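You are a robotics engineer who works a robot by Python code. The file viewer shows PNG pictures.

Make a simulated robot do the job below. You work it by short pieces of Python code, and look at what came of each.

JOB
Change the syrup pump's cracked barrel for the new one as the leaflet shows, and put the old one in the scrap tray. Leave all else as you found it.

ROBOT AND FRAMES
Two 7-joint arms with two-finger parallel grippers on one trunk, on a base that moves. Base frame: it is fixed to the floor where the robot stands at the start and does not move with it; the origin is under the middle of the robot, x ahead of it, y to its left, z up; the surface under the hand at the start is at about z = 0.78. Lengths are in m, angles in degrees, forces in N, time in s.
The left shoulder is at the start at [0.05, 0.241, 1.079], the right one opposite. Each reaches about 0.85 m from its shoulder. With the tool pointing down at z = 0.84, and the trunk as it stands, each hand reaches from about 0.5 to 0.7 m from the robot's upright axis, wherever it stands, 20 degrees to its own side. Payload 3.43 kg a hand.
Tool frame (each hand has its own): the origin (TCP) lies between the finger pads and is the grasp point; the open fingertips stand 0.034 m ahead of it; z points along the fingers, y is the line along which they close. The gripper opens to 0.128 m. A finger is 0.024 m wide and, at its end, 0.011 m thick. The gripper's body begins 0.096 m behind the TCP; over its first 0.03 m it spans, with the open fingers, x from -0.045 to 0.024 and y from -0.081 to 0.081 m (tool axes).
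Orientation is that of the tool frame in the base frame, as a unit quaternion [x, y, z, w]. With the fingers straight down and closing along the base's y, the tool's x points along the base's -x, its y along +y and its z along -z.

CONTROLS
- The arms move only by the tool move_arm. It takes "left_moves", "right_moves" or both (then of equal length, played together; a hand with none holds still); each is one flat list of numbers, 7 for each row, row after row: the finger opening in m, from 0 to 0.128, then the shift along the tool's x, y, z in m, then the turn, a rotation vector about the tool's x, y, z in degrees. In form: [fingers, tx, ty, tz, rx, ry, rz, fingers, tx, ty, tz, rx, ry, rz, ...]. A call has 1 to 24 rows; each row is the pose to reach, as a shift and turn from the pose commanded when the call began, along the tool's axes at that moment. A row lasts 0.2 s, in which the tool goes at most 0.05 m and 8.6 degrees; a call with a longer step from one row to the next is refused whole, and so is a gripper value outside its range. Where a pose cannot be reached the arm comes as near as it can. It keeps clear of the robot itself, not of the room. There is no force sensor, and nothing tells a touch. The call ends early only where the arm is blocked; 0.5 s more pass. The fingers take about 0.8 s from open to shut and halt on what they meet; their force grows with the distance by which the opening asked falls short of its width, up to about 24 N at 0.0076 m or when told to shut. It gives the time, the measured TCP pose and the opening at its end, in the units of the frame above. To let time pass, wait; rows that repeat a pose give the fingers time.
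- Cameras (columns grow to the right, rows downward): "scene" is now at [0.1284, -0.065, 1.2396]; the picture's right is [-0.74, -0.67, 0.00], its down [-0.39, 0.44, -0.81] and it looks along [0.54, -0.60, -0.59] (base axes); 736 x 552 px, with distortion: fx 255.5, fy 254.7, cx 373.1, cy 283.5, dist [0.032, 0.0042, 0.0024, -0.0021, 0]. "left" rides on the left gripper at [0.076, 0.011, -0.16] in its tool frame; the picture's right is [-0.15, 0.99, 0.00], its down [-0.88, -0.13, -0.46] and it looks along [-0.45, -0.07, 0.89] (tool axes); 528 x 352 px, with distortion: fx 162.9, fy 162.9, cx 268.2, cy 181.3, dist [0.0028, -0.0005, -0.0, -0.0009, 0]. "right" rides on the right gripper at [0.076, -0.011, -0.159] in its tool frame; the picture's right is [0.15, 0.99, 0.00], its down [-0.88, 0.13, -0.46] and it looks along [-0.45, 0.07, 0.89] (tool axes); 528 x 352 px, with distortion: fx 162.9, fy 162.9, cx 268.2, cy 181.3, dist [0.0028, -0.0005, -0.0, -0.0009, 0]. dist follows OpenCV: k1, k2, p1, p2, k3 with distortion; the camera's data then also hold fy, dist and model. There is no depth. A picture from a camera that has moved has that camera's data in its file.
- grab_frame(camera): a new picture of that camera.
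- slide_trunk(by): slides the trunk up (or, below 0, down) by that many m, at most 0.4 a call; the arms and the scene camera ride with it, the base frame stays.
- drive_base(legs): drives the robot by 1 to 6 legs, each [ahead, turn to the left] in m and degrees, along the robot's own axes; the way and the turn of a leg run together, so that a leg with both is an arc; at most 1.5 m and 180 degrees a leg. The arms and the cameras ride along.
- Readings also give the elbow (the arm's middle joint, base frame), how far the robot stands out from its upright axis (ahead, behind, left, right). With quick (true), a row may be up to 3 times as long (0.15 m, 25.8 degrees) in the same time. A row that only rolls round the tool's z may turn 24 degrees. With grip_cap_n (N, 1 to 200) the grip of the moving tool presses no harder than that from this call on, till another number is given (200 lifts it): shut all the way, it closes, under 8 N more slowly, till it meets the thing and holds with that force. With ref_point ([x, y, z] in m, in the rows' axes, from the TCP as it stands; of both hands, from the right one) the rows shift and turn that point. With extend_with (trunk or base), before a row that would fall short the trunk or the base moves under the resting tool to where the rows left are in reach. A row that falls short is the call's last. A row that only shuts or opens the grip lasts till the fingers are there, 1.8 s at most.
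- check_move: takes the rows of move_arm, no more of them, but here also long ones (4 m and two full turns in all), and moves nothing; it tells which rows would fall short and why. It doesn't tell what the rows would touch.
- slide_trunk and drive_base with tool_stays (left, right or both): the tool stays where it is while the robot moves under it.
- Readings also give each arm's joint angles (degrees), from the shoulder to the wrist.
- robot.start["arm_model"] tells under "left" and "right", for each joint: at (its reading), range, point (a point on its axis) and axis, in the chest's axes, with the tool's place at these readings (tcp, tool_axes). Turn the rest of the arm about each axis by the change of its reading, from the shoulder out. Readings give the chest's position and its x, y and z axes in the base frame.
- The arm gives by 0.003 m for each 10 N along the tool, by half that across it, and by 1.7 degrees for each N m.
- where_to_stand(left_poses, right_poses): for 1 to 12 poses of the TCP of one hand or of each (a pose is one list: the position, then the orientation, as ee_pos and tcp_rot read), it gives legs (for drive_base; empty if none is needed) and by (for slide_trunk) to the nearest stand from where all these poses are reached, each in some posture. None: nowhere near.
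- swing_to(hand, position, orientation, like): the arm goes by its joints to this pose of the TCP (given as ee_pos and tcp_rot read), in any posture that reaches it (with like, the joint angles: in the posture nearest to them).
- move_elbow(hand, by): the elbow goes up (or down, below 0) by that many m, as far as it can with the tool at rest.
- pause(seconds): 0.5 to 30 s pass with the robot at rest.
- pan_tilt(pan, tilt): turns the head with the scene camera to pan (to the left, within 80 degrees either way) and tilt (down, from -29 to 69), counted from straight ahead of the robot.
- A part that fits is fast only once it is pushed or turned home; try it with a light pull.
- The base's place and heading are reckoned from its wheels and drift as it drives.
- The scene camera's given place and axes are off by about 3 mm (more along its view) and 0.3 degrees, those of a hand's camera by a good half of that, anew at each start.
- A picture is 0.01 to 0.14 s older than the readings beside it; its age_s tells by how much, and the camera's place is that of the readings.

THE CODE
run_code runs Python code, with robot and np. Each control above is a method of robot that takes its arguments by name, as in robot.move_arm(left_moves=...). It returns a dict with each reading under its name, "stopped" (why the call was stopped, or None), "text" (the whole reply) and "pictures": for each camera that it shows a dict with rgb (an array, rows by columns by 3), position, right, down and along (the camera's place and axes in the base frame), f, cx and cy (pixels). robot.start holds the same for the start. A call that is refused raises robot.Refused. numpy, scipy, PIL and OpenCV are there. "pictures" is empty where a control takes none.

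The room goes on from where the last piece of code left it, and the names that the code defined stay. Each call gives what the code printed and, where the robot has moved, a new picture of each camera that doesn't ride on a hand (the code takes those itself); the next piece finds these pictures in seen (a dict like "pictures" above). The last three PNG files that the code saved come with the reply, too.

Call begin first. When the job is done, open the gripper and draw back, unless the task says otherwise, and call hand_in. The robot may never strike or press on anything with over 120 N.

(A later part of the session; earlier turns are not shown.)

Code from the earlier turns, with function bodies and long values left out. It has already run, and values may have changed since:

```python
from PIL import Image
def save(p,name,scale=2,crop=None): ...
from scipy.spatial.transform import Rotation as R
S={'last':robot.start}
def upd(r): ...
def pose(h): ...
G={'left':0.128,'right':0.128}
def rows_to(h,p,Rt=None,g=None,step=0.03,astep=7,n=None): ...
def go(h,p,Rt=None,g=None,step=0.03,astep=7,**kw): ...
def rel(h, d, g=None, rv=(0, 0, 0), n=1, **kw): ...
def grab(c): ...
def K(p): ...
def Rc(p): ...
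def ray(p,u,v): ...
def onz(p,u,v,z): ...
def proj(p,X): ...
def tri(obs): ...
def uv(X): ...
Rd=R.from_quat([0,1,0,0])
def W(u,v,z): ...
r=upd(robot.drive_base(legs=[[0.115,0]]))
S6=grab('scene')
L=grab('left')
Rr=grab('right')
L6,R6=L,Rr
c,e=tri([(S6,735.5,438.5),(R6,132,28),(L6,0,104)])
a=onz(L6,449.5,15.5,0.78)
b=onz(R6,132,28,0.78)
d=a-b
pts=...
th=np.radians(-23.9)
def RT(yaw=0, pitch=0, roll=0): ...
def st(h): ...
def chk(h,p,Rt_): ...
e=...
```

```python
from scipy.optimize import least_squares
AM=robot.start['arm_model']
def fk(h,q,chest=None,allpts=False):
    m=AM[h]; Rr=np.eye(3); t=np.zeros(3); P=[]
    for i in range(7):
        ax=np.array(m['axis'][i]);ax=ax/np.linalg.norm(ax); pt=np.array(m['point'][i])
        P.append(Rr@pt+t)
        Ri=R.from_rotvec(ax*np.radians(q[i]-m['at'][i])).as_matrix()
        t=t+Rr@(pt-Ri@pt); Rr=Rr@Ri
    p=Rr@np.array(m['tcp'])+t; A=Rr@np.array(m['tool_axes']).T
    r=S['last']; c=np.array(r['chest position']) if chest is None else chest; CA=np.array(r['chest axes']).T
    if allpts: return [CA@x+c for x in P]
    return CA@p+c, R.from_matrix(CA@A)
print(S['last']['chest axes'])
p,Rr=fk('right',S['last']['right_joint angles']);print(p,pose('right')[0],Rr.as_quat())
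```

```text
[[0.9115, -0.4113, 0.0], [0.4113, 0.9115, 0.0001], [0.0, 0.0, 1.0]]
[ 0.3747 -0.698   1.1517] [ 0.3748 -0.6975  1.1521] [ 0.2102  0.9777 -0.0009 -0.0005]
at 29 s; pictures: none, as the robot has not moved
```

```python
rng=np.array(AM['right']['range'])
def ik(h,p,Rt_,q0,chest=None,wm=0.02):
    mid=rng.mean(1);half=(rng[:,1]-rng[:,0])/2
    def f(q):
        pp,Rr=fk(h,q,chest)
        return np.r_[(pp-p)*100,(Rr*Rt_.inv()).as_rotvec()*30,wm*((q-mid)/half)**3]
    s=least_squares(f,np.clip(q0,rng[:,0]+1,rng[:,1]-1),bounds=(rng[:,0],rng[:,1]))
    return s.x,np.linalg.norm(s.fun[:6])
c0=np.array(S['last']['chest position'])
q0=np.array([98,10,68,77,-93,-100,-76.])
for dz in [0,0.08,0.14]:
  print('dz',dz)
  for p in [W(.645,-.223,1.08),W(.645,-.223,.92),W(.833,-.455,.92),W(.833,-.455,1.03),W(.838,-.66,1.0),W(.838,-.66,.92),W(.6,-.5,.82)]:
    c=c0+[0,0,dz]
    q,e=ik('right',p,RT(),q0,c); print(uv(p),np.round(q),round(e,3),np.round(uv(fk('right',q,c,True)[3]),3))
```

```text
dz 0
[ 0.645 -0.223  1.08 ] [ 118.  -23.  147.    2. -124. -115.   29.] 14.686 [ 0.56  -0.396  1.2  ]
[ 0.645 -0.223  0.92 ] [ 100.  -23.  147.    2. -131. -112.   25.] 17.328 [ 0.585 -0.396  1.11 ]
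[ 0.833 -0.455  0.92 ] [  80.  -23.   45.   50.  -54. -115.  -16.] 2.279 [ 0.586 -0.399  1.043]
[ 0.833 -0.455  1.03 ] [ 127.  -23.  136.   49. -134.  -92.  -14.] 0.0 [ 0.539 -0.399  1.24 ]
[ 0.838 -0.66   1.   ] [ 109.   -5.   99.   41. -108. -100.  -37.] 0.0 [ 0.59  -0.5    1.178]
[ 0.838 -0.66   0.92 ] [ 102.   -9.   99.   51. -104.  -92.  -41.] 0.0 [ 0.599 -0.478  1.14 ]
[ 0.6  -0.5   0.82] [ 134.  -23.  147.  124. -112.  -51.  -71.] 6.774 [ 0.516 -0.396  1.268]
dz 0.08
[ 0.645 -0.223  1.08 ] [ 109.  -23.  147.    2. -128. -115.   27.] 16.033 [ 0.576 -0.396  1.237]
[ 0.645 -0.223  0.92 ] [  89.  -23.  147.    2. -136. -104.   23.] 17.691 [ 0.586 -0.396  1.134]
[ 0.833 -0.455  0.92 ] [  63.  -23.   30.   63.  -41. -115.  -15.] 0.199 [ 0.563 -0.395  1.042]
[ 0.833 -0.455  1.03 ] [  87.  -23.   52.   46.  -61. -115.  -16.] 2.455 [ 0.589 -0.401  1.156]
[ 0.838 -0.66   1.   ] [ 102.   -9.   99.   51. -104.  -92.  -41.] 0.0 [ 0.599 -0.478  1.22 ]
[ 0.838 -0.66   0.92 ] [ 93. -10.  97.  53. -96. -87. -43.] 0.0 [ 0.605 -0.471  1.172]
[ 0.6  -0.5   0.82] [118. -23. 147. 120. -96. -47. -81.] 6.62 [ 0.56  -0.396  1.281]
dz 0.14
[ 0.645 -0.223  1.08 ] [ 103.  -23.  147.    2. -130. -114.   25.] 17.044 [ 0.583 -0.396  1.264]
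[ 0.645 -0.223  0.92 ] [  81.  -23.  147.    2. -139.  -96.   21.] 17.19 [ 0.58  -0.396  1.155]
[ 0.833 -0.455  0.92 ] [  53.   -8.    2.   62.   -7. -115.    2.] 0.0 [ 0.553 -0.466  1.047]
[ 0.833 -0.455  1.03 ] [  73.  -23.   38.   55.  -48. -115.  -16.] 1.771 [ 0.58  -0.398  1.15 ]
[ 0.838 -0.66   1.   ] [ 96. -10.  98.  53. -99. -88. -43.] 0.0 [ 0.604 -0.471  1.245]
[ 0.838 -0.66   0.92 ] [ 85. -10.  92.  52. -88. -84. -42.] 0.0 [ 0.604 -0.474  1.187]
[ 0.6  -0.5   0.82] [107. -23. 147. 113. -86. -46. -84.] 6.272 [ 0.579 -0.396  1.286]
at 29 s; pictures: none, as the robot has not moved
```

```python
q0=np.array([98,10,-68,77,93,-100,76.])
for dz in [0,0.08,0.14]:
  print('dz',dz)
  for p in [W(.645,-.223,1.08),W(.645,-.223,.92),W(.833,-.455,.92),W(.833,-.455,1.03),W(.838,-.66,1.0),W(.838,-.66,.92),W(.6,-.5,.82)]:
    c=c0+[0,0,dz]
    q,e=ik('right',p,RT(),q0,c); print(uv(p),np.round(q),round(e,3),np.round(uv(fk('right',q,c,True)[3]),3))
```

```text
dz 0
[ 0.645 -0.223  1.08 ] [125.   3. -91.  75. 124. -99.  74.] 0.0 [ 0.55  -0.502  1.258]
[ 0.645 -0.223  0.92 ] [108.   6. -96.  91. 108. -86.  83.] 0.0 [ 0.592 -0.519  1.172]
[ 0.833 -0.455  0.92 ] [102.  24. -98.  62. 101. -93.  36.] 0.0 [ 0.58  -0.617  1.137]
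[ 0.833 -0.455  1.03 ] [ 114.   18. -101.   49.  109. -102.   30.] 0.0 [ 0.572 -0.587  1.195]
[ 0.838 -0.66   1.   ] [ 110.   35. -100.   41.  100. -103.    6.] 0.0 [ 0.546 -0.669  1.165]
[ 0.838 -0.66   0.92 ] [101.  40. -97.  51.  96. -96.  10.] 0.0 [ 0.541 -0.692  1.124]
[ 0.6  -0.5   0.82] [ 91.  61. -96. 128.  87. -86.  67.] 0.0 [ 0.464 -0.767  1.079]
dz 0.08
[ 0.645 -0.223  1.08 ] [117.   5. -93.  85. 117. -91.  79.] 0.0 [ 0.573 -0.514  1.299]
[ 0.645 -0.223  0.92 ] [ 97.   6. -98.  93.  97. -82.  86.] 0.0 [ 0.605 -0.518  1.194]
[ 0.833 -0.455  0.92 ] [ 92.  25. -95.  64.  94. -87.  38.] 0.0 [ 0.584 -0.623  1.168]
[ 0.833 -0.455  1.03 ] [106.  23. -99.  59. 104. -95.  35.] 0.0 [ 0.578 -0.611  1.234]
[ 0.838 -0.66   1.   ] [101.  40. -97.  51.  96. -96.  10.] 0.0 [ 0.541 -0.692  1.204]
[ 0.838 -0.66   0.92 ] [ 90.  42. -91.  53.  91. -89.  11.] 0.0 [ 0.54  -0.698  1.159]
[ 0.6  -0.5   0.82] [ 73.  59. -92. 124.  73. -81.  66.] 0.0 [ 0.463 -0.763  1.106]
dz 0.14
[ 0.645 -0.223  1.08 ] [111.   6. -95.  90. 110. -87.  83.] 0.0 [ 0.588 -0.518  1.325]
[ 0.645 -0.223  0.92 ] [ 88.   5. -99.  92.  88. -81.  86.] 0.0 [ 0.606 -0.517  1.204]
[ 0.833 -0.455  0.92 ] [ 84.  25. -92.  62.  87. -84.  37.] 0.0 [ 0.584 -0.62   1.189]
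[ 0.833 -0.455  1.03 ] [ 99.  25. -97.  63.  99. -91.  37.] 0.0 [ 0.582 -0.62   1.259]
[ 0.838 -0.66   1.   ] [ 93.  42. -93.  53.  92. -91.  11.] 0.0 [ 0.54  -0.698  1.231]
[ 0.838 -0.66   0.92 ] [ 82.  41. -87.  52.  86. -85.  10.] 0.0 [ 0.541 -0.694  1.184]
[ 0.6  -0.5   0.82] [ 60.  57. -88. 119.  64. -78.  64.] 0.0 [ 0.457 -0.755  1.126]
at 29 s; pictures: none, as the robot has not moved
```

```python
r=upd(robot.drive_base(legs=[[-0.2,0],[0,45]])); print(r['stopped'],r['robot x, y, heading'])
r=upd(robot.slide_trunk(by=0.08))
st('right');st('left')
c=np.array(r['chest position']);CA=np.array(r['chest axes']).T;print(uv(c),CA)
p,Rr=pose('right')
pt=c+CA@np.array([0.42,-0.2,0.05])
qn,e=ik('right',pt,Rr,q0); print(qn,e)
qc=np.array(r['right_joint angles'])
for s in np.linspace(0,1,11):
    q=qc+(qn-qc)*s; P=fk('right',q,None,True); print(np.round(uv(P[3]),2),np.round(uv(P[5]),2),np.round(uv(fk('right',q)[0]),2))
```

```text
None [-0.0635, -0.2586, 20.1]
right t 33.8 uvz [ 0.4685 -0.1561  1.2319] yaw,roll,pitch [44.18  0.   -0.  ] grip 0.1279 J [-22.7, 143.6, 54.9, 91.9, 139.9, -101.6, 43.8] elb [ 0.444 -0.446  1.393] chz 1.1574  
left t 33.8 uvz [0.0239 0.2575 1.2499] yaw,roll,pitch [44.63  0.09  0.13] grip 0.1282 J [169.3, 53.9, -136.5, 88.4, 128.7, -115.4, 25.4] elb [-0.221  0.157  1.346] chz 1.1574  
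[ 0.043  -0.2626  1.1574] [[ 0.9381 -0.3465  0.0002]
 [ 0.3465  0.9381  0.0001]
 [-0.0002  0.      1.    ]]
[ 135.8385   37.0355 -101.9789   87.1707  125.8781 -107.8092   51.9811] 1.693073580249657e-05
[ 0.45 -0.45  1.39] [ 0.47 -0.16  1.47] [ 0.47 -0.16  1.23]
[ 0.43 -0.53  1.37] [ 0.52 -0.27  1.49] [ 0.53 -0.23  1.26]
[ 0.42 -0.59  1.33] [ 0.57 -0.38  1.48] [ 0.56 -0.31  1.26]
[ 0.42 -0.63  1.27] [ 0.61 -0.45  1.44] [ 0.59 -0.35  1.23]
[ 0.44 -0.63  1.21] [ 0.64 -0.48  1.38] [ 0.59 -0.35  1.19]
[ 0.47 -0.61  1.17] [ 0.67 -0.45  1.33] [ 0.59 -0.31  1.16]
[ 0.51 -0.57  1.15] [ 0.68 -0.39  1.32] [ 0.58 -0.26  1.15]
[ 0.54 -0.52  1.17] [ 0.67 -0.3   1.33] [ 0.55 -0.2   1.15]
[ 0.55 -0.46  1.21] [ 0.62 -0.22  1.37] [ 0.52 -0.15  1.17]
[ 0.54 -0.42  1.27] [ 0.56 -0.15  1.41] [ 0.49 -0.12  1.18]
[ 0.5  -0.4   1.34] [ 0.48 -0.11  1.44] [ 0.48 -0.11  1.21]
at 34 s; pictures: scene
```

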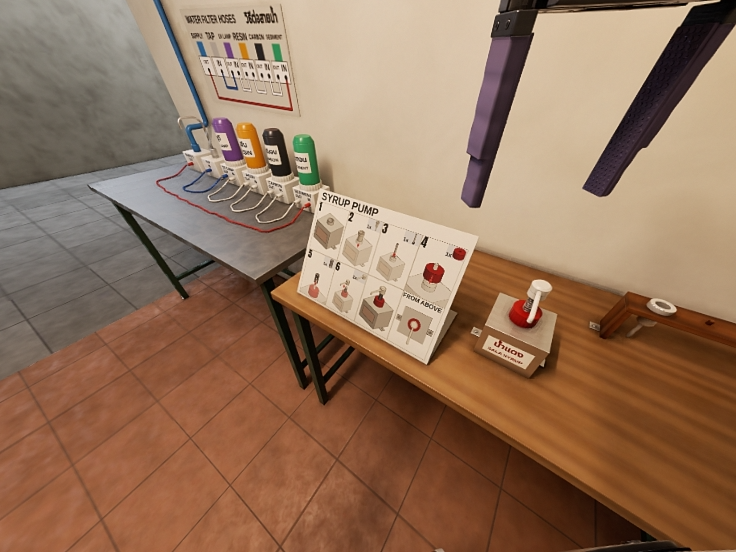

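```python
try:
    r=upd(robot.swing_to(hand='right',position=[float(x) for x in pt],orientation=[float(x) for x in Rr.as_quat()],like=[float(x) for x in qn]))
    st('right')
except robot.Refused as e: print(e)
```

```text
it found no way there; nothing moved
at 34 s; pictures: scene
```

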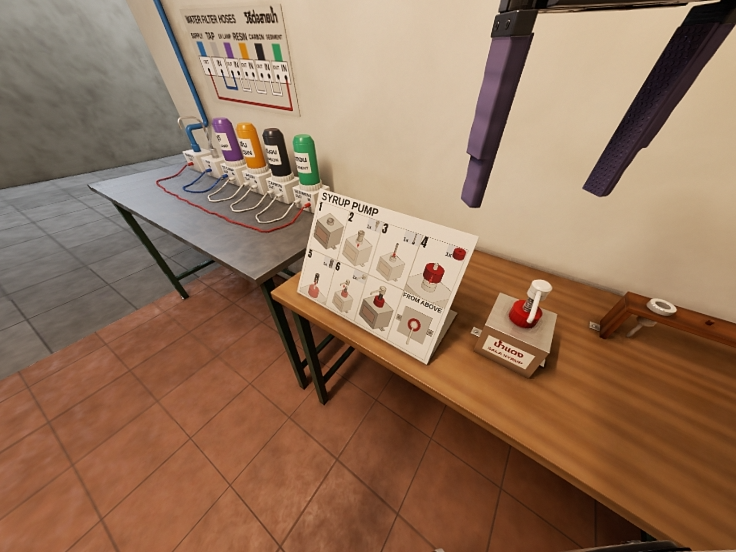

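```python
def swing(h,q):
    p,Rr=fk(h,q)
    try:
        r=upd(robot.swing_to(hand=h,position=[float(x) for x in p],orientation=[float(x) for x in Rr.as_quat()],like=[float(x) for x in q])); st(h); return True
    except robot.Refused as e: print(e); return False
for s in [0.33,0.66,1.0]:
    if not swing('right',qc+(qn-qc)*s): break
```

```text
right t 36.2 uvz [ 0.5893 -0.3519  1.2157] yaw,roll,pitch [ 9.02 30.12 -2.23] grip 0.1279 J [28.8, 107.7, 4.8, 90.3, 134.6, -104.2, 47.2] elb [ 0.433 -0.634  1.25 ] chz 1.1562  
right t 38.5 uvz [ 0.5617 -0.2207  1.1487] yaw,roll,pitch [ 22.29  41.27 -15.34] grip 0.1279 J [79.4, 72.8, -45.8, 89.1, 129.9, -106.0, 49.5] elb [ 0.526 -0.536  1.152] chz 1.1586  
right t 41.1 uvz [ 0.483  -0.1139  1.2083] yaw,roll,pitch [44.52  0.   -0.  ] grip 0.1279 J [139.9, 36.3, -107.7, 87.3, 128.8, -105.2, 49.7] elb [ 0.49  -0.399  1.354] chz 1.1572
at 41 s; pictures: scene
```

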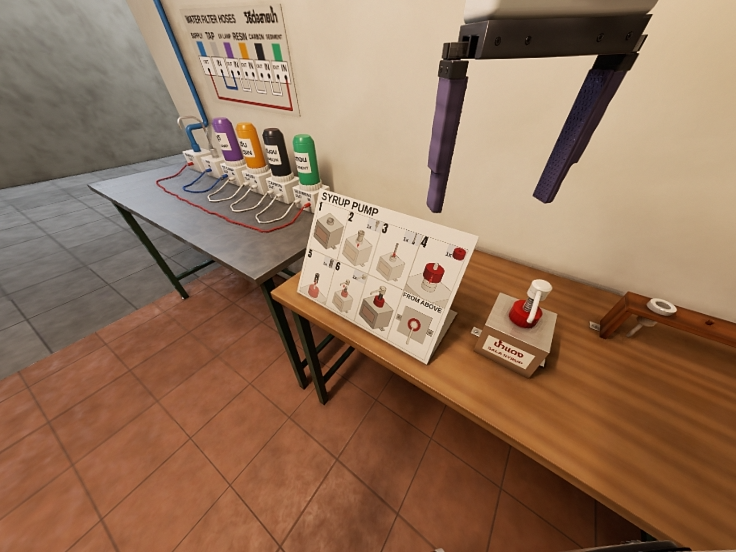

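```python
r=upd(robot.drive_base(legs=[[0,-44.2]])); print(r['stopped'],r['robot x, y, heading'],uv(np.array(r['chest position'])))
r=upd(robot.drive_base(legs=[[0.2,0]])); print(r['stopped'],r['robot x, y, heading'],uv(np.array(r['chest position'])))
r=upd(robot.slide_trunk(by=-0.06))
st('right');st('left')
r=upd(robot.pan_tilt(pan=-10,tilt=42))
Rr=grab('right');save(Rr,'a.png',2)
```

```text
None [-0.0644, -0.2603, -23.0] [ 0.0431 -0.2629  1.1572]
None [0.1225, -0.3384, -23.4] [ 0.2506 -0.2605  1.1569]
right t 46.4 uvz [ 0.6695 -0.453   1.1485] yaw,roll,pitch [0.72 0.02 0.11] grip 0.1279 J [139.9, 36.2, -107.7, 87.3, 128.8, -105.2, 50.2] elb [ 0.477 -0.667  1.296] chz 1.0967  
left t 46.4 uvz [0.5917 0.1289 1.1914] yaw,roll,pitch [1.17 0.13 0.09] grip 0.1282 J [169.2, 53.7, -136.3, 88.0, 128.8, -115.5, 25.3] elb [0.343 0.224 1.285] chz 1.0967
at 47 s; pictures: scene, a.png
```

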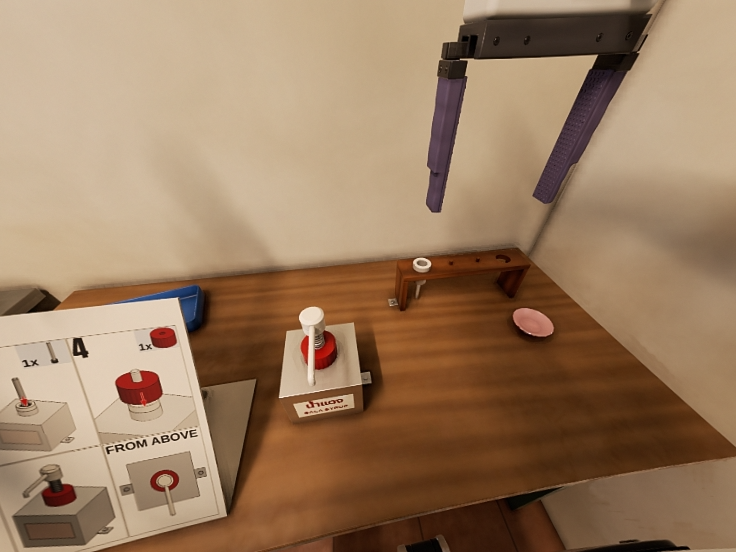

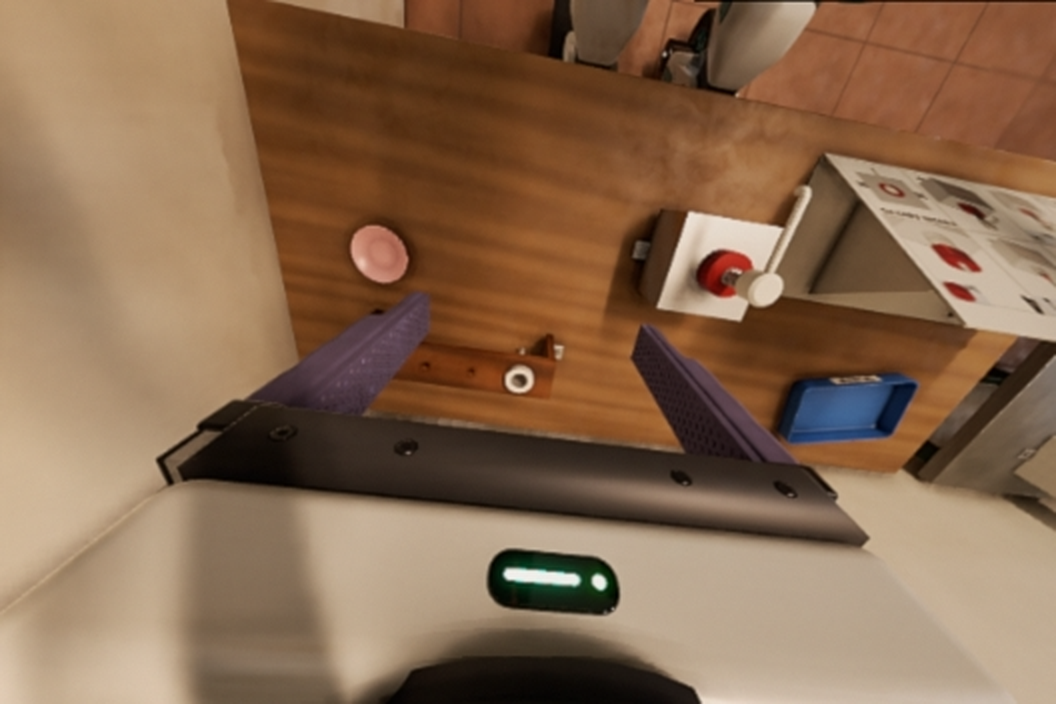

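```python
PIC={}
def shot(name,c='right'):
    p=dict(grab(c)); 
    if c!='scene': p['tp'],p['tR']=pose(c)
    p['cam']=c
    PIC[name]=p; return p
shot('s0','scene')
go('right',W(.645,-.30,1.10),RT(0))
views=[(.645,-.223,1.05,0),(.71,-.223,1.05,0),(.645,-.223,1.05,-60),(.645,-.223,1.05,50)]
for i,(a,b,c,y) in enumerate(views):
    go('right',W(a,b,c),RT(y)); shot('c%d'%i)
def sheet(names,fn,crop=None,scale=2,cols=2):
    ims=[]
    for n in names:
        im=Image.fromarray(PIC[n]['rgb'])
        if crop: im=im.crop(crop)
        ims.append(im.resize((int(im.width*scale),int(im.height*scale)),Image.LANCZOS))
    w,h=ims[0].size; rows=(len(ims)+cols-1)//cols
    out=Image.new('RGB',(w*cols,h*rows))
    for i,im in enumerate(ims): out.paste(im,((i%cols)*w,(i//cols)*h))
    out.save(fn)
sheet(['c0','c1','c2','c3'],'a.png',(130,40,400,260),3)
```

```text
right t 49.0 uvz [ 0.6463 -0.3002  1.0993] yaw,roll,pitch [-0.11 -0.34  0.07] grip 0.1279 J [135.7, 16.9, -104.9, 88.4, 133.0, -92.5, 67.3] elb [ 0.517 -0.568  1.312] chz 1.0969  
right t 50.2 uvz [ 0.6433 -0.2238  1.0491] yaw,roll,pitch [-0.    0.11 -0.02] grip 0.1279 J [130.8, 5.1, -105.3, 84.5, 131.6, -85.2, 72.7] elb [ 0.54  -0.507  1.296] chz 1.0966  
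right t 51.2 uvz [ 0.7098 -0.2238  1.0516] yaw,roll,pitch [-0.    0.4  -0.32] grip 0.1279 J [125.5, 0.8, -107.1, 67.3, 129.1, -90.5, 61.9] elb [ 0.557 -0.48   1.273] chz 1.0964  
right t 53.4 uvz [ 0.6462 -0.2217  1.0504] yaw,roll,pitch [-59.94   0.09  -0.08] grip 0.1279 J [137.1, 2.5, -113.4, 83.7, 139.6, -80.7, 127.4] elb [ 0.518 -0.495  1.318] chz 1.0966  
right t 57.0 uvz [ 0.6445 -0.2227  1.0493] yaw,roll,pitch [49.91 -0.27  0.17] grip 0.1279 J [122.2, 6.5, -94.5, 84.2, 121.6, -92.7, 28.0] elb [ 0.565 -0.513  1.262] chz 1.0968
at 57 s; pictures: scene, a.png
```

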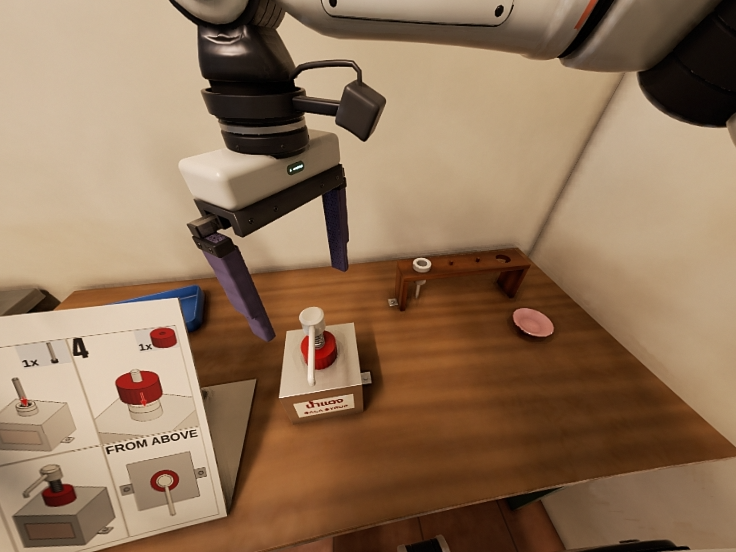

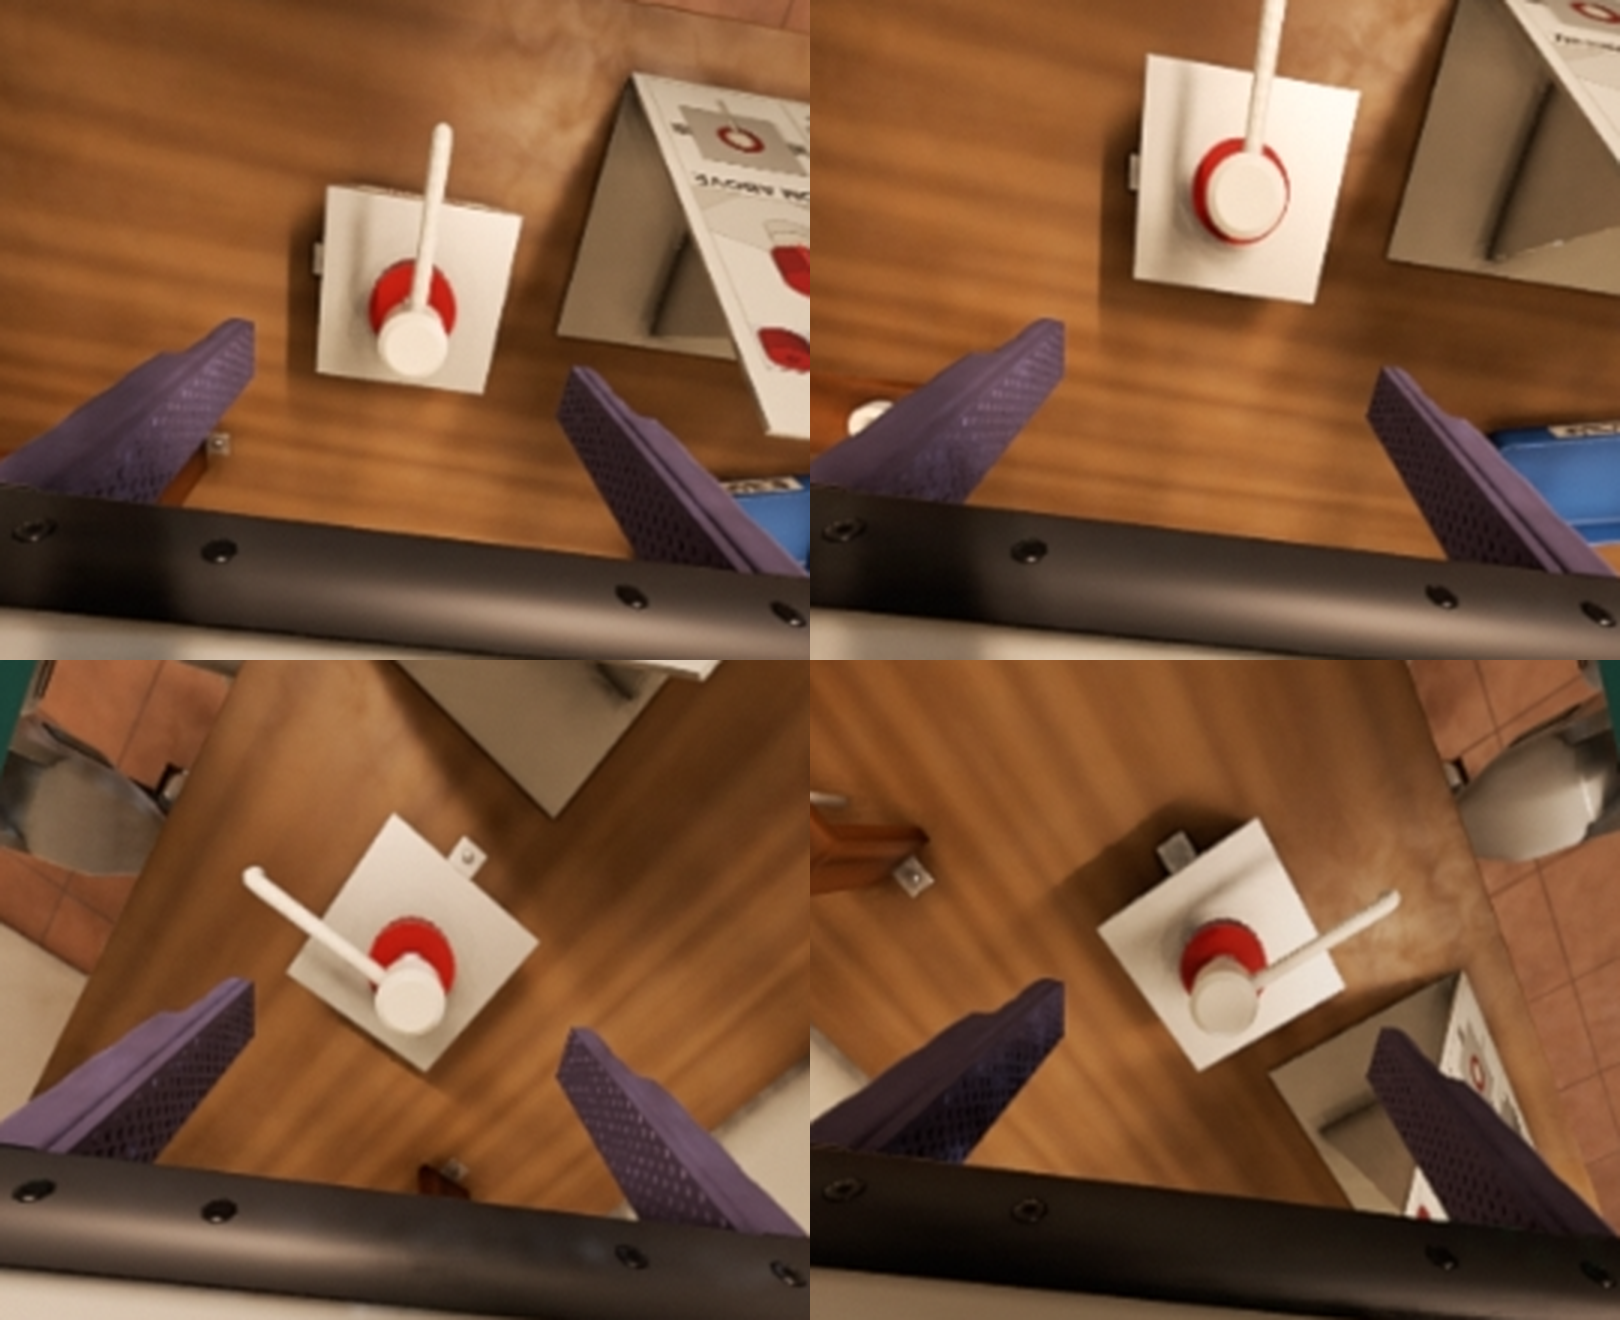

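```python
CMD={h:pose(h) for h in ['left','right']}
LOG=[]
def rows_to(h,p,Rt=None,g=None,step=0.03,astep=7,n=None):
    p0,R0=CMD[h]
    if Rt is None: Rt=R0
    if g is None: g=G[h]
    d=R0.inv().apply(np.array(p)-p0); rv=(R0.inv()*Rt).as_rotvec(degrees=True)
    if n is None: n=max(1,int(np.ceil(max(np.linalg.norm(d)/step,np.linalg.norm(rv)/astep)-1e-6)))
    rows=[]
    for i in range(1,n+1):
        rows+= [g]+list(d*i/n)+list(rv*i/n)
    return [float(x) for x in rows]
def err(h):
    p,Rr=pose(h);pc,Rc_=CMD[h]
    e=uv(p-pc)*1000; a=uv((Rr*Rc_.inv()).as_rotvec(degrees=True)); return e,a
def st(h):
    r=S['last'];p,Rr=pose(h)
    e=(R.from_euler('z',-th)*Rr*Rd.inv()).as_euler('ZXY',degrees=True)
    de,da=err(h)
    print(h[0],'t%.0f'%r['clock'],uv(p),'yrp',np.round([e[0],e[1],-e[2]],1),'err',np.round(de,1),np.round(da,2),'g',r[h+'_grip_width'],'J',np.round(r[h+'_joint angles']).astype(int),'elb',np.round(uv(np.array(r[h+'_elbow'])),2),'chz',r['chest position'][2],('STOP '+str(r['stopped'])) if r['stopped'] else '')
def send(h,rows,**kw):
    r=upd(robot.move_arm(**{h+'_moves':rows},**kw))
    p0,R0=CMD[h]; l=np.array(rows[-7:])
    CMD[h]=(p0+R0.apply(l[1:4]),R0*R.from_rotvec(l[4:7],degrees=True))
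    if r['stopped']:
        print('STOPPED',r['text']); CMD[h]=pose(h)
    LOG.append((h,CMD[h],pose(h)))
    return r
def go(h,p,Rt=None,g=None,step=0.03,astep=7,hold=0,quiet=False,**kw):
    if g is not None: G[h]=g
    for it in range(8):
        rows=rows_to(h,p,Rt,g,step,astep); rows+=rows[-7:]*hold
        more=len(rows)>24*7
        r=send(h,rows[:24*7],**kw)
        if r['stopped']: st(h); raise RuntimeError('stopped')
        if not more: break
    if not quiet: st(h)
    return r
def grip(h,g,**kw):
    G[h]=g; r=send(h,[float(g),0,0,0,0,0,0],**kw); st(h); return r
go('right',W(.63,-.33,1.06),RT(60))
go('right',W(.62,-.31,0.99),RT(70,45)); shot('c4')
go('right',W(.62,-.30,0.96),RT(80,55)); shot('c5')
sheet(['c4','c5'],'a.png',(150,30,390,260),3.5)
```

```text
r t58 [ 0.6312 -0.3302  1.0612] yrp [59.8 -0.1 -0.1] err [ 1.2 -0.2  1.2] [-0.16  0.01 -0.21] g 0.1279 J [123  26 -92 100 121 -97  17] elb [ 0.55 -0.62  1.25] chz 1.0967 
r t60 [ 0.6203 -0.3103  0.9919] yrp [70.3  0.3 44.8] err [ 0.3 -0.3  1.9] [-0.12  0.35  0.27] g 0.1279 J [102  59 -89 135  96 -49   9] elb [ 0.48 -0.75  1.13] chz 1.0971 
r t61 [ 0.621  -0.3011  0.9611] yrp [80.1 -0.1 54.8] err [ 1.  -1.1  1.1] [-0.26 -0.07  0.15] g 0.1279 J [ 92  63 -92 132 105 -36 -18] elb [ 0.46 -0.76  1.1 ] chz 1.0957
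at 61 s; pictures: scene, a.png
```

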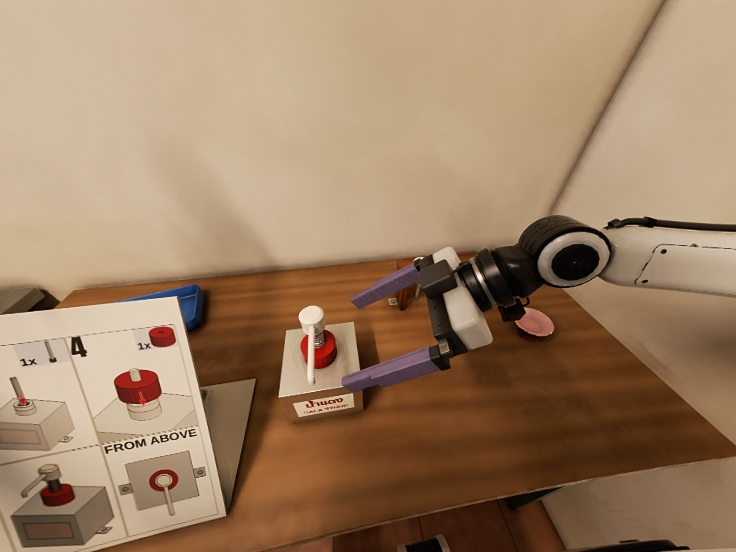

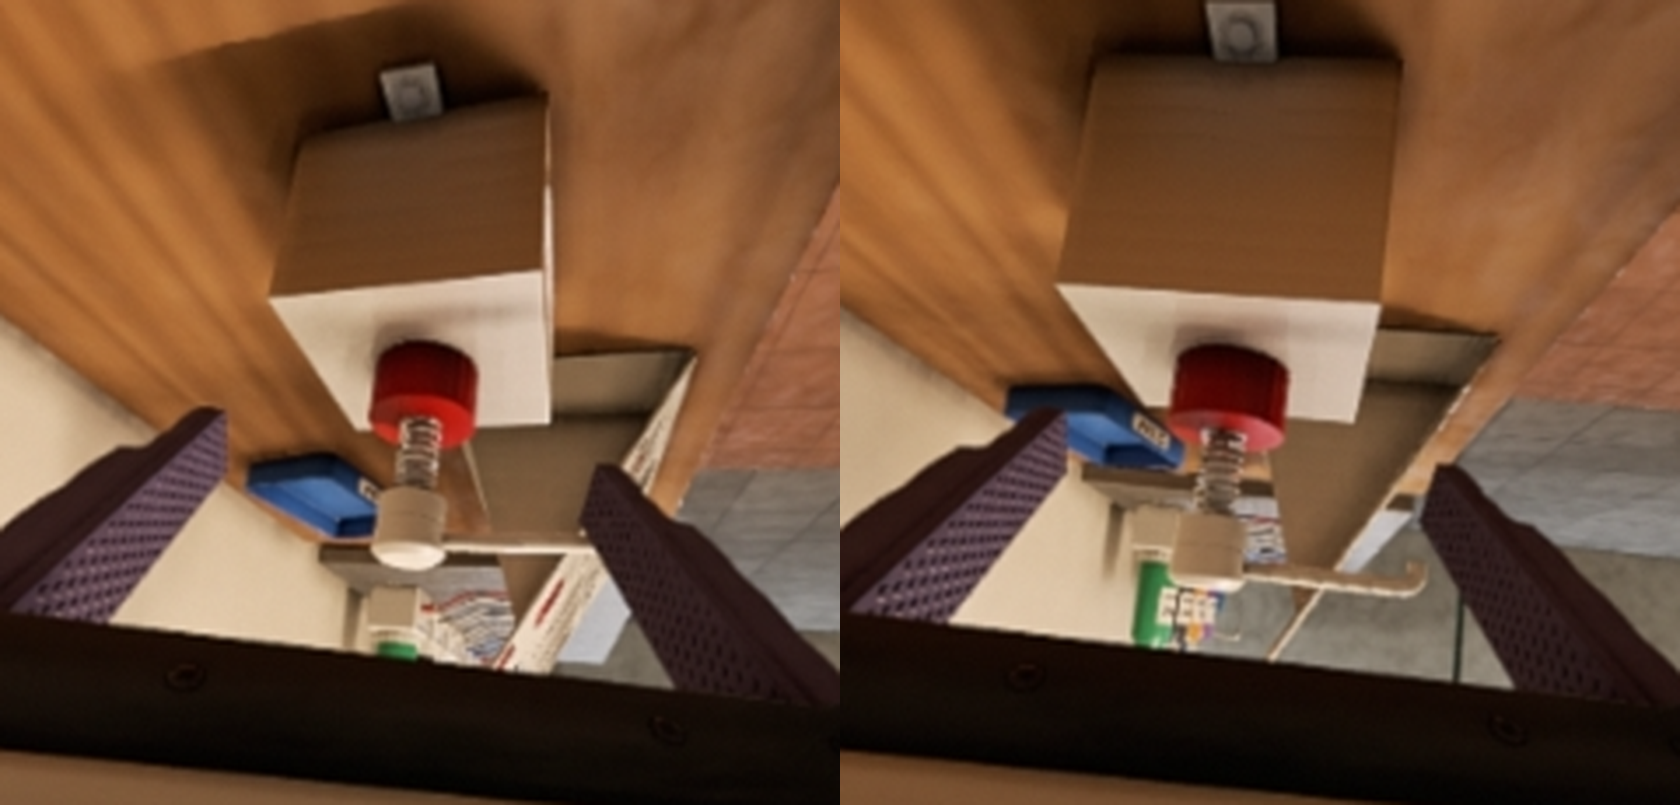

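```python
go('right',W(.63,-.33,1.06),RT(40))
go('right',W(.76,-.46,0.98),RT(0,25)); shot('r0')
go('right',W(.833,-.455,0.97),RT(0,0)); shot('r1')
go('right',W(.835,-.58,0.97),RT(0,0)); shot('r2')
go('right',W(.833,-.455,0.97),RT(-60,0)); shot('r3')
sheet(['r0','r1','r2','r3'],'a.png',(130,40,400,260),3)
```

```text
r t64 [ 0.6303 -0.3304  1.0612] yrp [39.9 -0.2 -0.4] err [ 0.3 -0.4  1.2] [-0.38  0.17 -0.12] g 0.1279 J [125  26 -94 100 123 -96  36] elb [ 0.54 -0.61  1.26] chz 1.0975 
r t66 [ 0.7606 -0.4617  0.9822] yrp [ 0.2 -0.2 24.7] err [ 0.6 -1.7  2.2] [-0.25  0.28  0.21] g 0.1279 J [ 121   48 -109  112   88  -75   64] elb [ 0.5  -0.71  1.21] chz 1.0981 
r t67 [ 0.8324 -0.4561  0.9702] yrp [ 0.4 -0.1 -0.3] err [-0.6 -1.1  0.2] [-0.07  0.34  0.36] g 0.1279 J [ 110   25 -108   62  110  -92   34] elb [ 0.57 -0.61  1.19] chz 1.098 
r t68 [ 0.8345 -0.5801  0.9712] yrp [ 0.1 -0.1  0. ] err [-0.5 -0.1  1.2] [-0.11 -0.02  0.13] g 0.1279 J [ 111   37 -109   59  107  -94   21] elb [ 0.55 -0.67  1.18] chz 1.0981 
r t70 [ 0.8333 -0.4562  0.9704] yrp [-59.9  -0.7   0.3] err [ 0.3 -1.2  0.4] [-0.58  0.43  0.06] g 0.1279 J [ 112   24 -112   61  113  -90   94] elb [ 0.57 -0.61  1.2 ] chz 1.098
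at 70 s; pictures: scene, a.png
```

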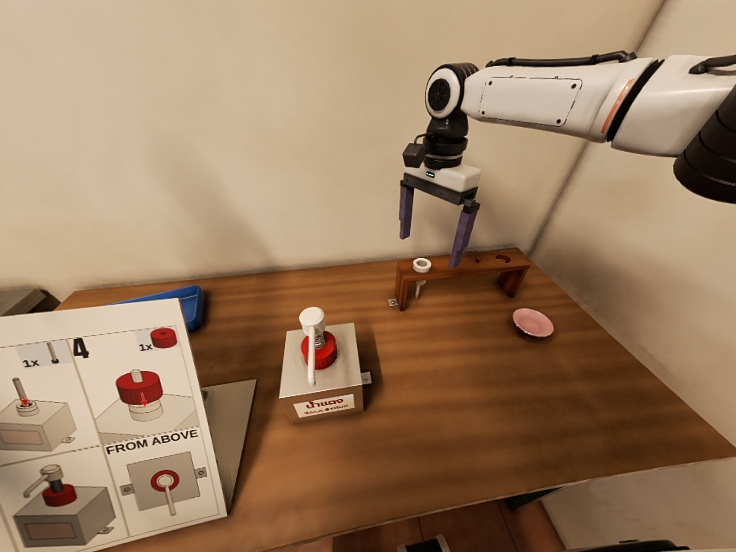

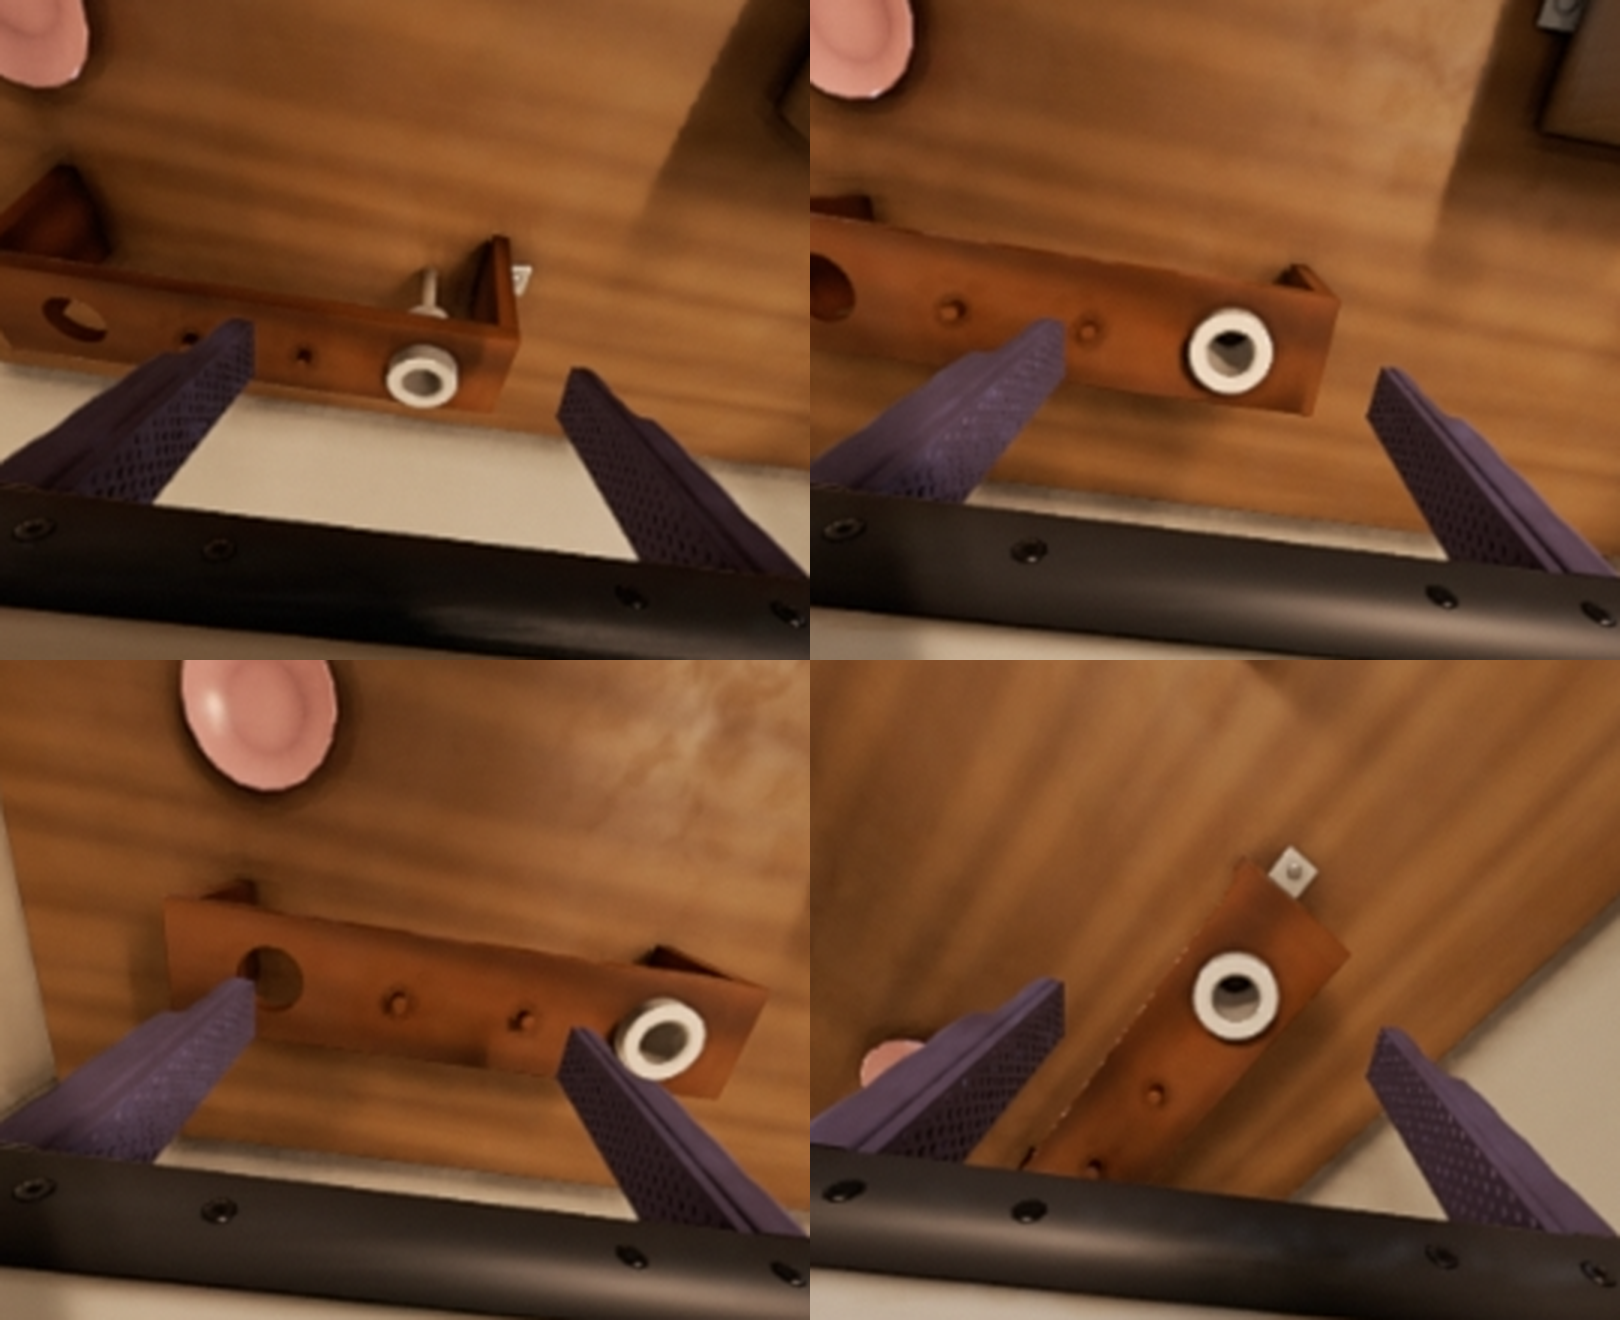

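```python
from scipy.ndimage import map_coordinates, gaussian_filter
def px(X,Y,off,sc,pan=(0,0)): return ((X-pan[0])/sc+off[0]-0.5,(Y-pan[1])/sc+off[1]-0.5)
o=(130,40)
OBS=[]
def add(n,k,X,Y,off=o,sc=3,pan=(0,0)): OBS.append((n,k,px(X,Y,off,sc,pan)))
for k,xy in dict(FR=(328,186),FL=(522,216),BL=(483,393),BR=(317,371),head=(412,346),rtab=(219,443)).items(): add('c0',k,*xy)
for k,xy in dict(FR=(1149,53),FL=(1360,91),BL=(1314,303),BR=(1134,277),head=(1247,193)).items(): add('c1',k,*xy,pan=(810,0))
for k,xy in dict(FL=(394,813),BL=(539,942),BR=(426,1071),FR=(287,972),head=(409,1001)).items(): add('c2',k,*xy,pan=(0,660))
for k,xy in dict(FR=(1258,817),FL=(1346,987),BL=(1198,1071),BR=(1098,929),head=(1225,1003),rtab=(913,877)).items(): add('c3',k,*xy,pan=(810,660))
for k,xy in dict(BR=(270,297),FR=(542,270),FL=(551,423)).items(): add('c4',k,*xy,off=(150,30),sc=3.5)
for k,xy in dict(BR=(1058,284),FR=(1382,303),FL=(1356,422)).items(): add('c5',k,*xy,off=(150,30),sc=3.5,pan=(840,0))
for k,xy in dict(nb=(422,382),peg1=(304,358),hole=(75,319),rFL=(519,339),rBL=(494,412),rtab=(518,279)).items(): add('r0',k,*xy)
for k,xy in dict(nb=(1231,352),peg1=(1087,331),peg2=(950,312),rFL=(1340,300),rBL=(1312,415)).items(): add('r1',k,*xy,pan=(810,0))
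for k,xy in dict(nb=(662,1042),peg1=(527,1021),peg2=(398,1002),hole=(270,979),rFL=(768,990),rBL=(718,1099)).items(): add('r2',k,*xy,pan=(0,660))
for k,xy in dict(nb=(1236,997),peg1=(1156,1096),rBL=(1350,954),rtab=(1294,871)).items(): add('r3',k,*xy,pan=(810,660))
keys=sorted(set(k for _,k,_ in OBS)); names=sorted(set(n for n,_,_ in OBS))
X0={k:tri([(PIC[n],*xy) for n,kk,xy in OBS if kk==k]) for k in keys}
for k in keys: print(k,uv(X0[k][0]),np.round(np.array(X0[k][1])*1000,1))
def corr(p,m,d=None):
    q=dict(p); M=Rc(p); pos=np.array(p['position'])+M@m[:3]; M=M@R.from_rotvec(m[3:6]).as_matrix()
    if d is not None:
        Rn=R.from_rotvec(d[3:6]).as_matrix(); t=p['tp'] if 'tp' in p else pos
        pos=t+Rn@(pos-t)+d[:3]; M=Rn@M
    q['position']=pos;q['right'],q['down'],q['along']=M.T; return q
def f(x):
    m=x[:6]; D=x[6:6+6*len(names)].reshape(-1,6); P=x[6+6*len(names):].reshape(-1,3)
    C={n:corr(PIC[n],m,D[i]) for i,n in enumerate(names)}
    r=[(proj(C[n],P[keys.index(k)])[0]-xy)/0.35 for n,k,xy in OBS]
    return np.r_[np.ravel(r),m[:3]/0.002,m[3:]/np.radians(0.25),(D[:,:3]/0.0004).ravel(),(D[:,3:]/np.radians(0.1)).ravel()]
x0=np.r_[np.zeros(6+6*len(names)),np.ravel([X0[k][0] for k in keys])]
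s=least_squares(f,x0,x_scale=1e-3)
print('mount',s.x[:3]*1000,np.degrees(s.x[3:6]),'rms px',0.35*np.sqrt(np.mean(s.fun[:2*len(OBS)]**2)))
P=s.x[6+6*len(names):].reshape(-1,3)
for k,X in zip(keys,P): print(k,uv(X))
D=s.x[6:6+6*len(names)].reshape(-1,6);print(np.round(D[:,:3]*1000,2),np.round(np.degrees(D[:,3:]),2))
cov=np.linalg.inv(s.jac.T@s.jac);print(np.sqrt(np.diag(cov))[:6]*[1000,1000,1000,57,57,57])
```

```text
BL [ 0.7066 -0.1619  0.8641] [1.3 2.6 2.1 3.3]
BR [ 0.7045 -0.2865  0.8758] [1.3 2.3 4.7 2.  2.3 2.4]
FL [ 0.5826 -0.1646  0.8759] [1.7 2.8 4.6 2.5 3.  3.3]
FR [ 0.5832 -0.2861  0.8758] [1.4 2.9 4.6 2.7 3.4 3.6]
head [ 0.6426 -0.2252  0.9694] [2.2 2.9 2.4 2.6]
hole [ 0.8333 -0.6554  0.8863] [0.1 0.1]
nb [ 0.8332 -0.4531  0.8956] [1.3 1.7 0.4 2.6]
peg1 [ 0.8339 -0.5246  0.8916] [0.9 3.  1.4 1.2]
peg2 [ 0.832  -0.59    0.8999] [0.7 0.7]
rBL [ 0.8655 -0.4019  0.8842] [0.3 1.9 0.8 1.1]
rFL [ 0.8012 -0.4043  0.8849] [0.8 0.7 0.8]
rtab [ 0.8286 -0.3913  0.7903] [1.3 4.5 2.9 3.8]
mount [1.5019 2.3183 3.5705] [-0.1419  0.0936 -0.092 ] rms px 0.22329713638078416
BL [ 0.7045 -0.1632  0.8795]
BR [ 0.705  -0.2831  0.8795]
FL [ 0.5845 -0.1642  0.8799]
FR [ 0.5854 -0.2835  0.8792]
head [ 0.6439 -0.2236  0.9782]
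hole [ 0.8364 -0.6518  0.8888]
nb [ 0.8357 -0.4521  0.8978]
peg1 [ 0.8366 -0.5226  0.8941]
peg2 [ 0.8364 -0.5877  0.8965]
rBL [ 0.8671 -0.4021  0.8875]
rFL [ 0.8046 -0.4028  0.8856]
rtab [ 0.8342 -0.3895  0.785 ]
[[-0.37  0.36 -0.11]
 [ 0.02 -0.05  0.02]
 [ 0.2  -0.42  0.12]
 [ 0.19  0.28 -0.05]
 [-0.09  0.02 -0.06]
 [ 0.11 -0.1   0.07]
 [ 0.02 -0.56  0.18]
 [-0.26  0.43 -0.36]
 [ 0.17 -0.2   0.14]
 [ 0.    0.25  0.05]] [[ 0.02  0.   -0.  ]
 [ 0.02  0.04  0.02]
 [-0.04 -0.04 -0.  ]
 [ 0.06 -0.02  0.03]
 [-0.02  0.    0.  ]
 [-0.   -0.   -0.02]
 [-0.11 -0.01 -0.06]
 [ 0.05  0.02 -0.02]
 [-0.   -0.02 -0.01]
 [ 0.05  0.01  0.01]]
[0.7364 0.9183 1.1805 0.1475 0.1412 0.1175]
at 70 s; pictures: none, as the robot has not moved
```

```python
MR=s.x[:6].copy()
def totool(p,X): return p['tR'].inv().apply(X-p['tp'])
def ontool(p,u_,v_,ax,val):
    o_,d=ray(p,u_,v_); o_=totool(p,o_); d=p['tR'].inv().apply(d); return o_+d*(val-o_[ax])/d[ax]
for m in [np.zeros(6),MR]:
    p=corr(PIC['c0'],m)
    print(totool(p,np.array(p['position'])))
    for xy in [(254,322),(254,358),(575,368),(557,414)]: print(ontool(p,*px(*xy,o,3),2,0.034))
from PIL import ImageDraw
def circ(c,r,n=60,Rr=None):
    a=np.linspace(0,2*np.pi,n); d=np.c_[np.cos(a),np.sin(a),0*a]*r
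    if Rr is not None: d=Rr.apply(d)
    return np.array(c)+d
def over(p,curves,crop,sc,fn=None,gain=1):
    im=Image.fromarray(np.clip(p['rgb']*float(gain),0,255).astype(np.uint8)).crop(crop); im=im.resize((int(im.width*sc),int(im.height*sc)),Image.BICUBIC); dr=ImageDraw.Draw(im)
    for cv_ in curves:
        q=(proj(p,cv_)+0.5-np.array(crop[:2]))*sc
        for x,y in q: dr.ellipse([x-1,y-1,x+1,y+1],fill=(0,255,0))
    if fn: im.save(fn)
    return im
def cat(ims,fn,cols=None):
    cols=cols or len(ims); w=max(i.width for i in ims);h=max(i.height for i in ims); out=Image.new('RGB',(w*cols,h*((len(ims)+cols-1)//cols)))
    for i,im in enumerate(ims): out.paste(im,((i%cols)*w,(i//cols)*h))
    out.save(fn)
def around(p,X,w,h=None):
    h=h or w; c=proj(p,X)[0]; return (int(c[0]-w/2),int(c[1]-h/2),int(c[0]-w/2)+w,int(c[1]-h/2)+h)
CC={n:corr(PIC[n],MR,D[i]) for i,n in enumerate(names)}
pu,pv=.6448,-.2235
cur=[circ(W(pu,pv,.882),.025,30),circ(W(pu,pv,.908),.025,30),circ(W(pu,pv,.947),.015,30),circ(W(pu,pv,.976),.015,30)]
cat([over(CC[n],cur,around(CC[n],W(pu,pv,.93),60,90),10) for n in ['c4','c5']],'a.png')
cat([over(CC[n],cur,around(CC[n],W(pu,pv,.93),50,50),12) for n in ['c0','c1','c2','c3']],'b.png',2)
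```

```text
[ 0.0753 -0.0118 -0.1594]
[ 0.0138 -0.0681  0.034 ]
[-0.0015 -0.0682  0.034 ]
[0.0135 0.065  0.034 ]
[-0.0084  0.0634  0.034 ]
[ 0.0719 -0.0098 -0.1573]
[ 0.0104 -0.0652  0.034 ]
[-0.0048 -0.0652  0.034 ]
[0.0104 0.0666 0.034 ]
[-0.0113  0.0651  0.034 ]
at 70 s; pictures: a.png, b.png
```

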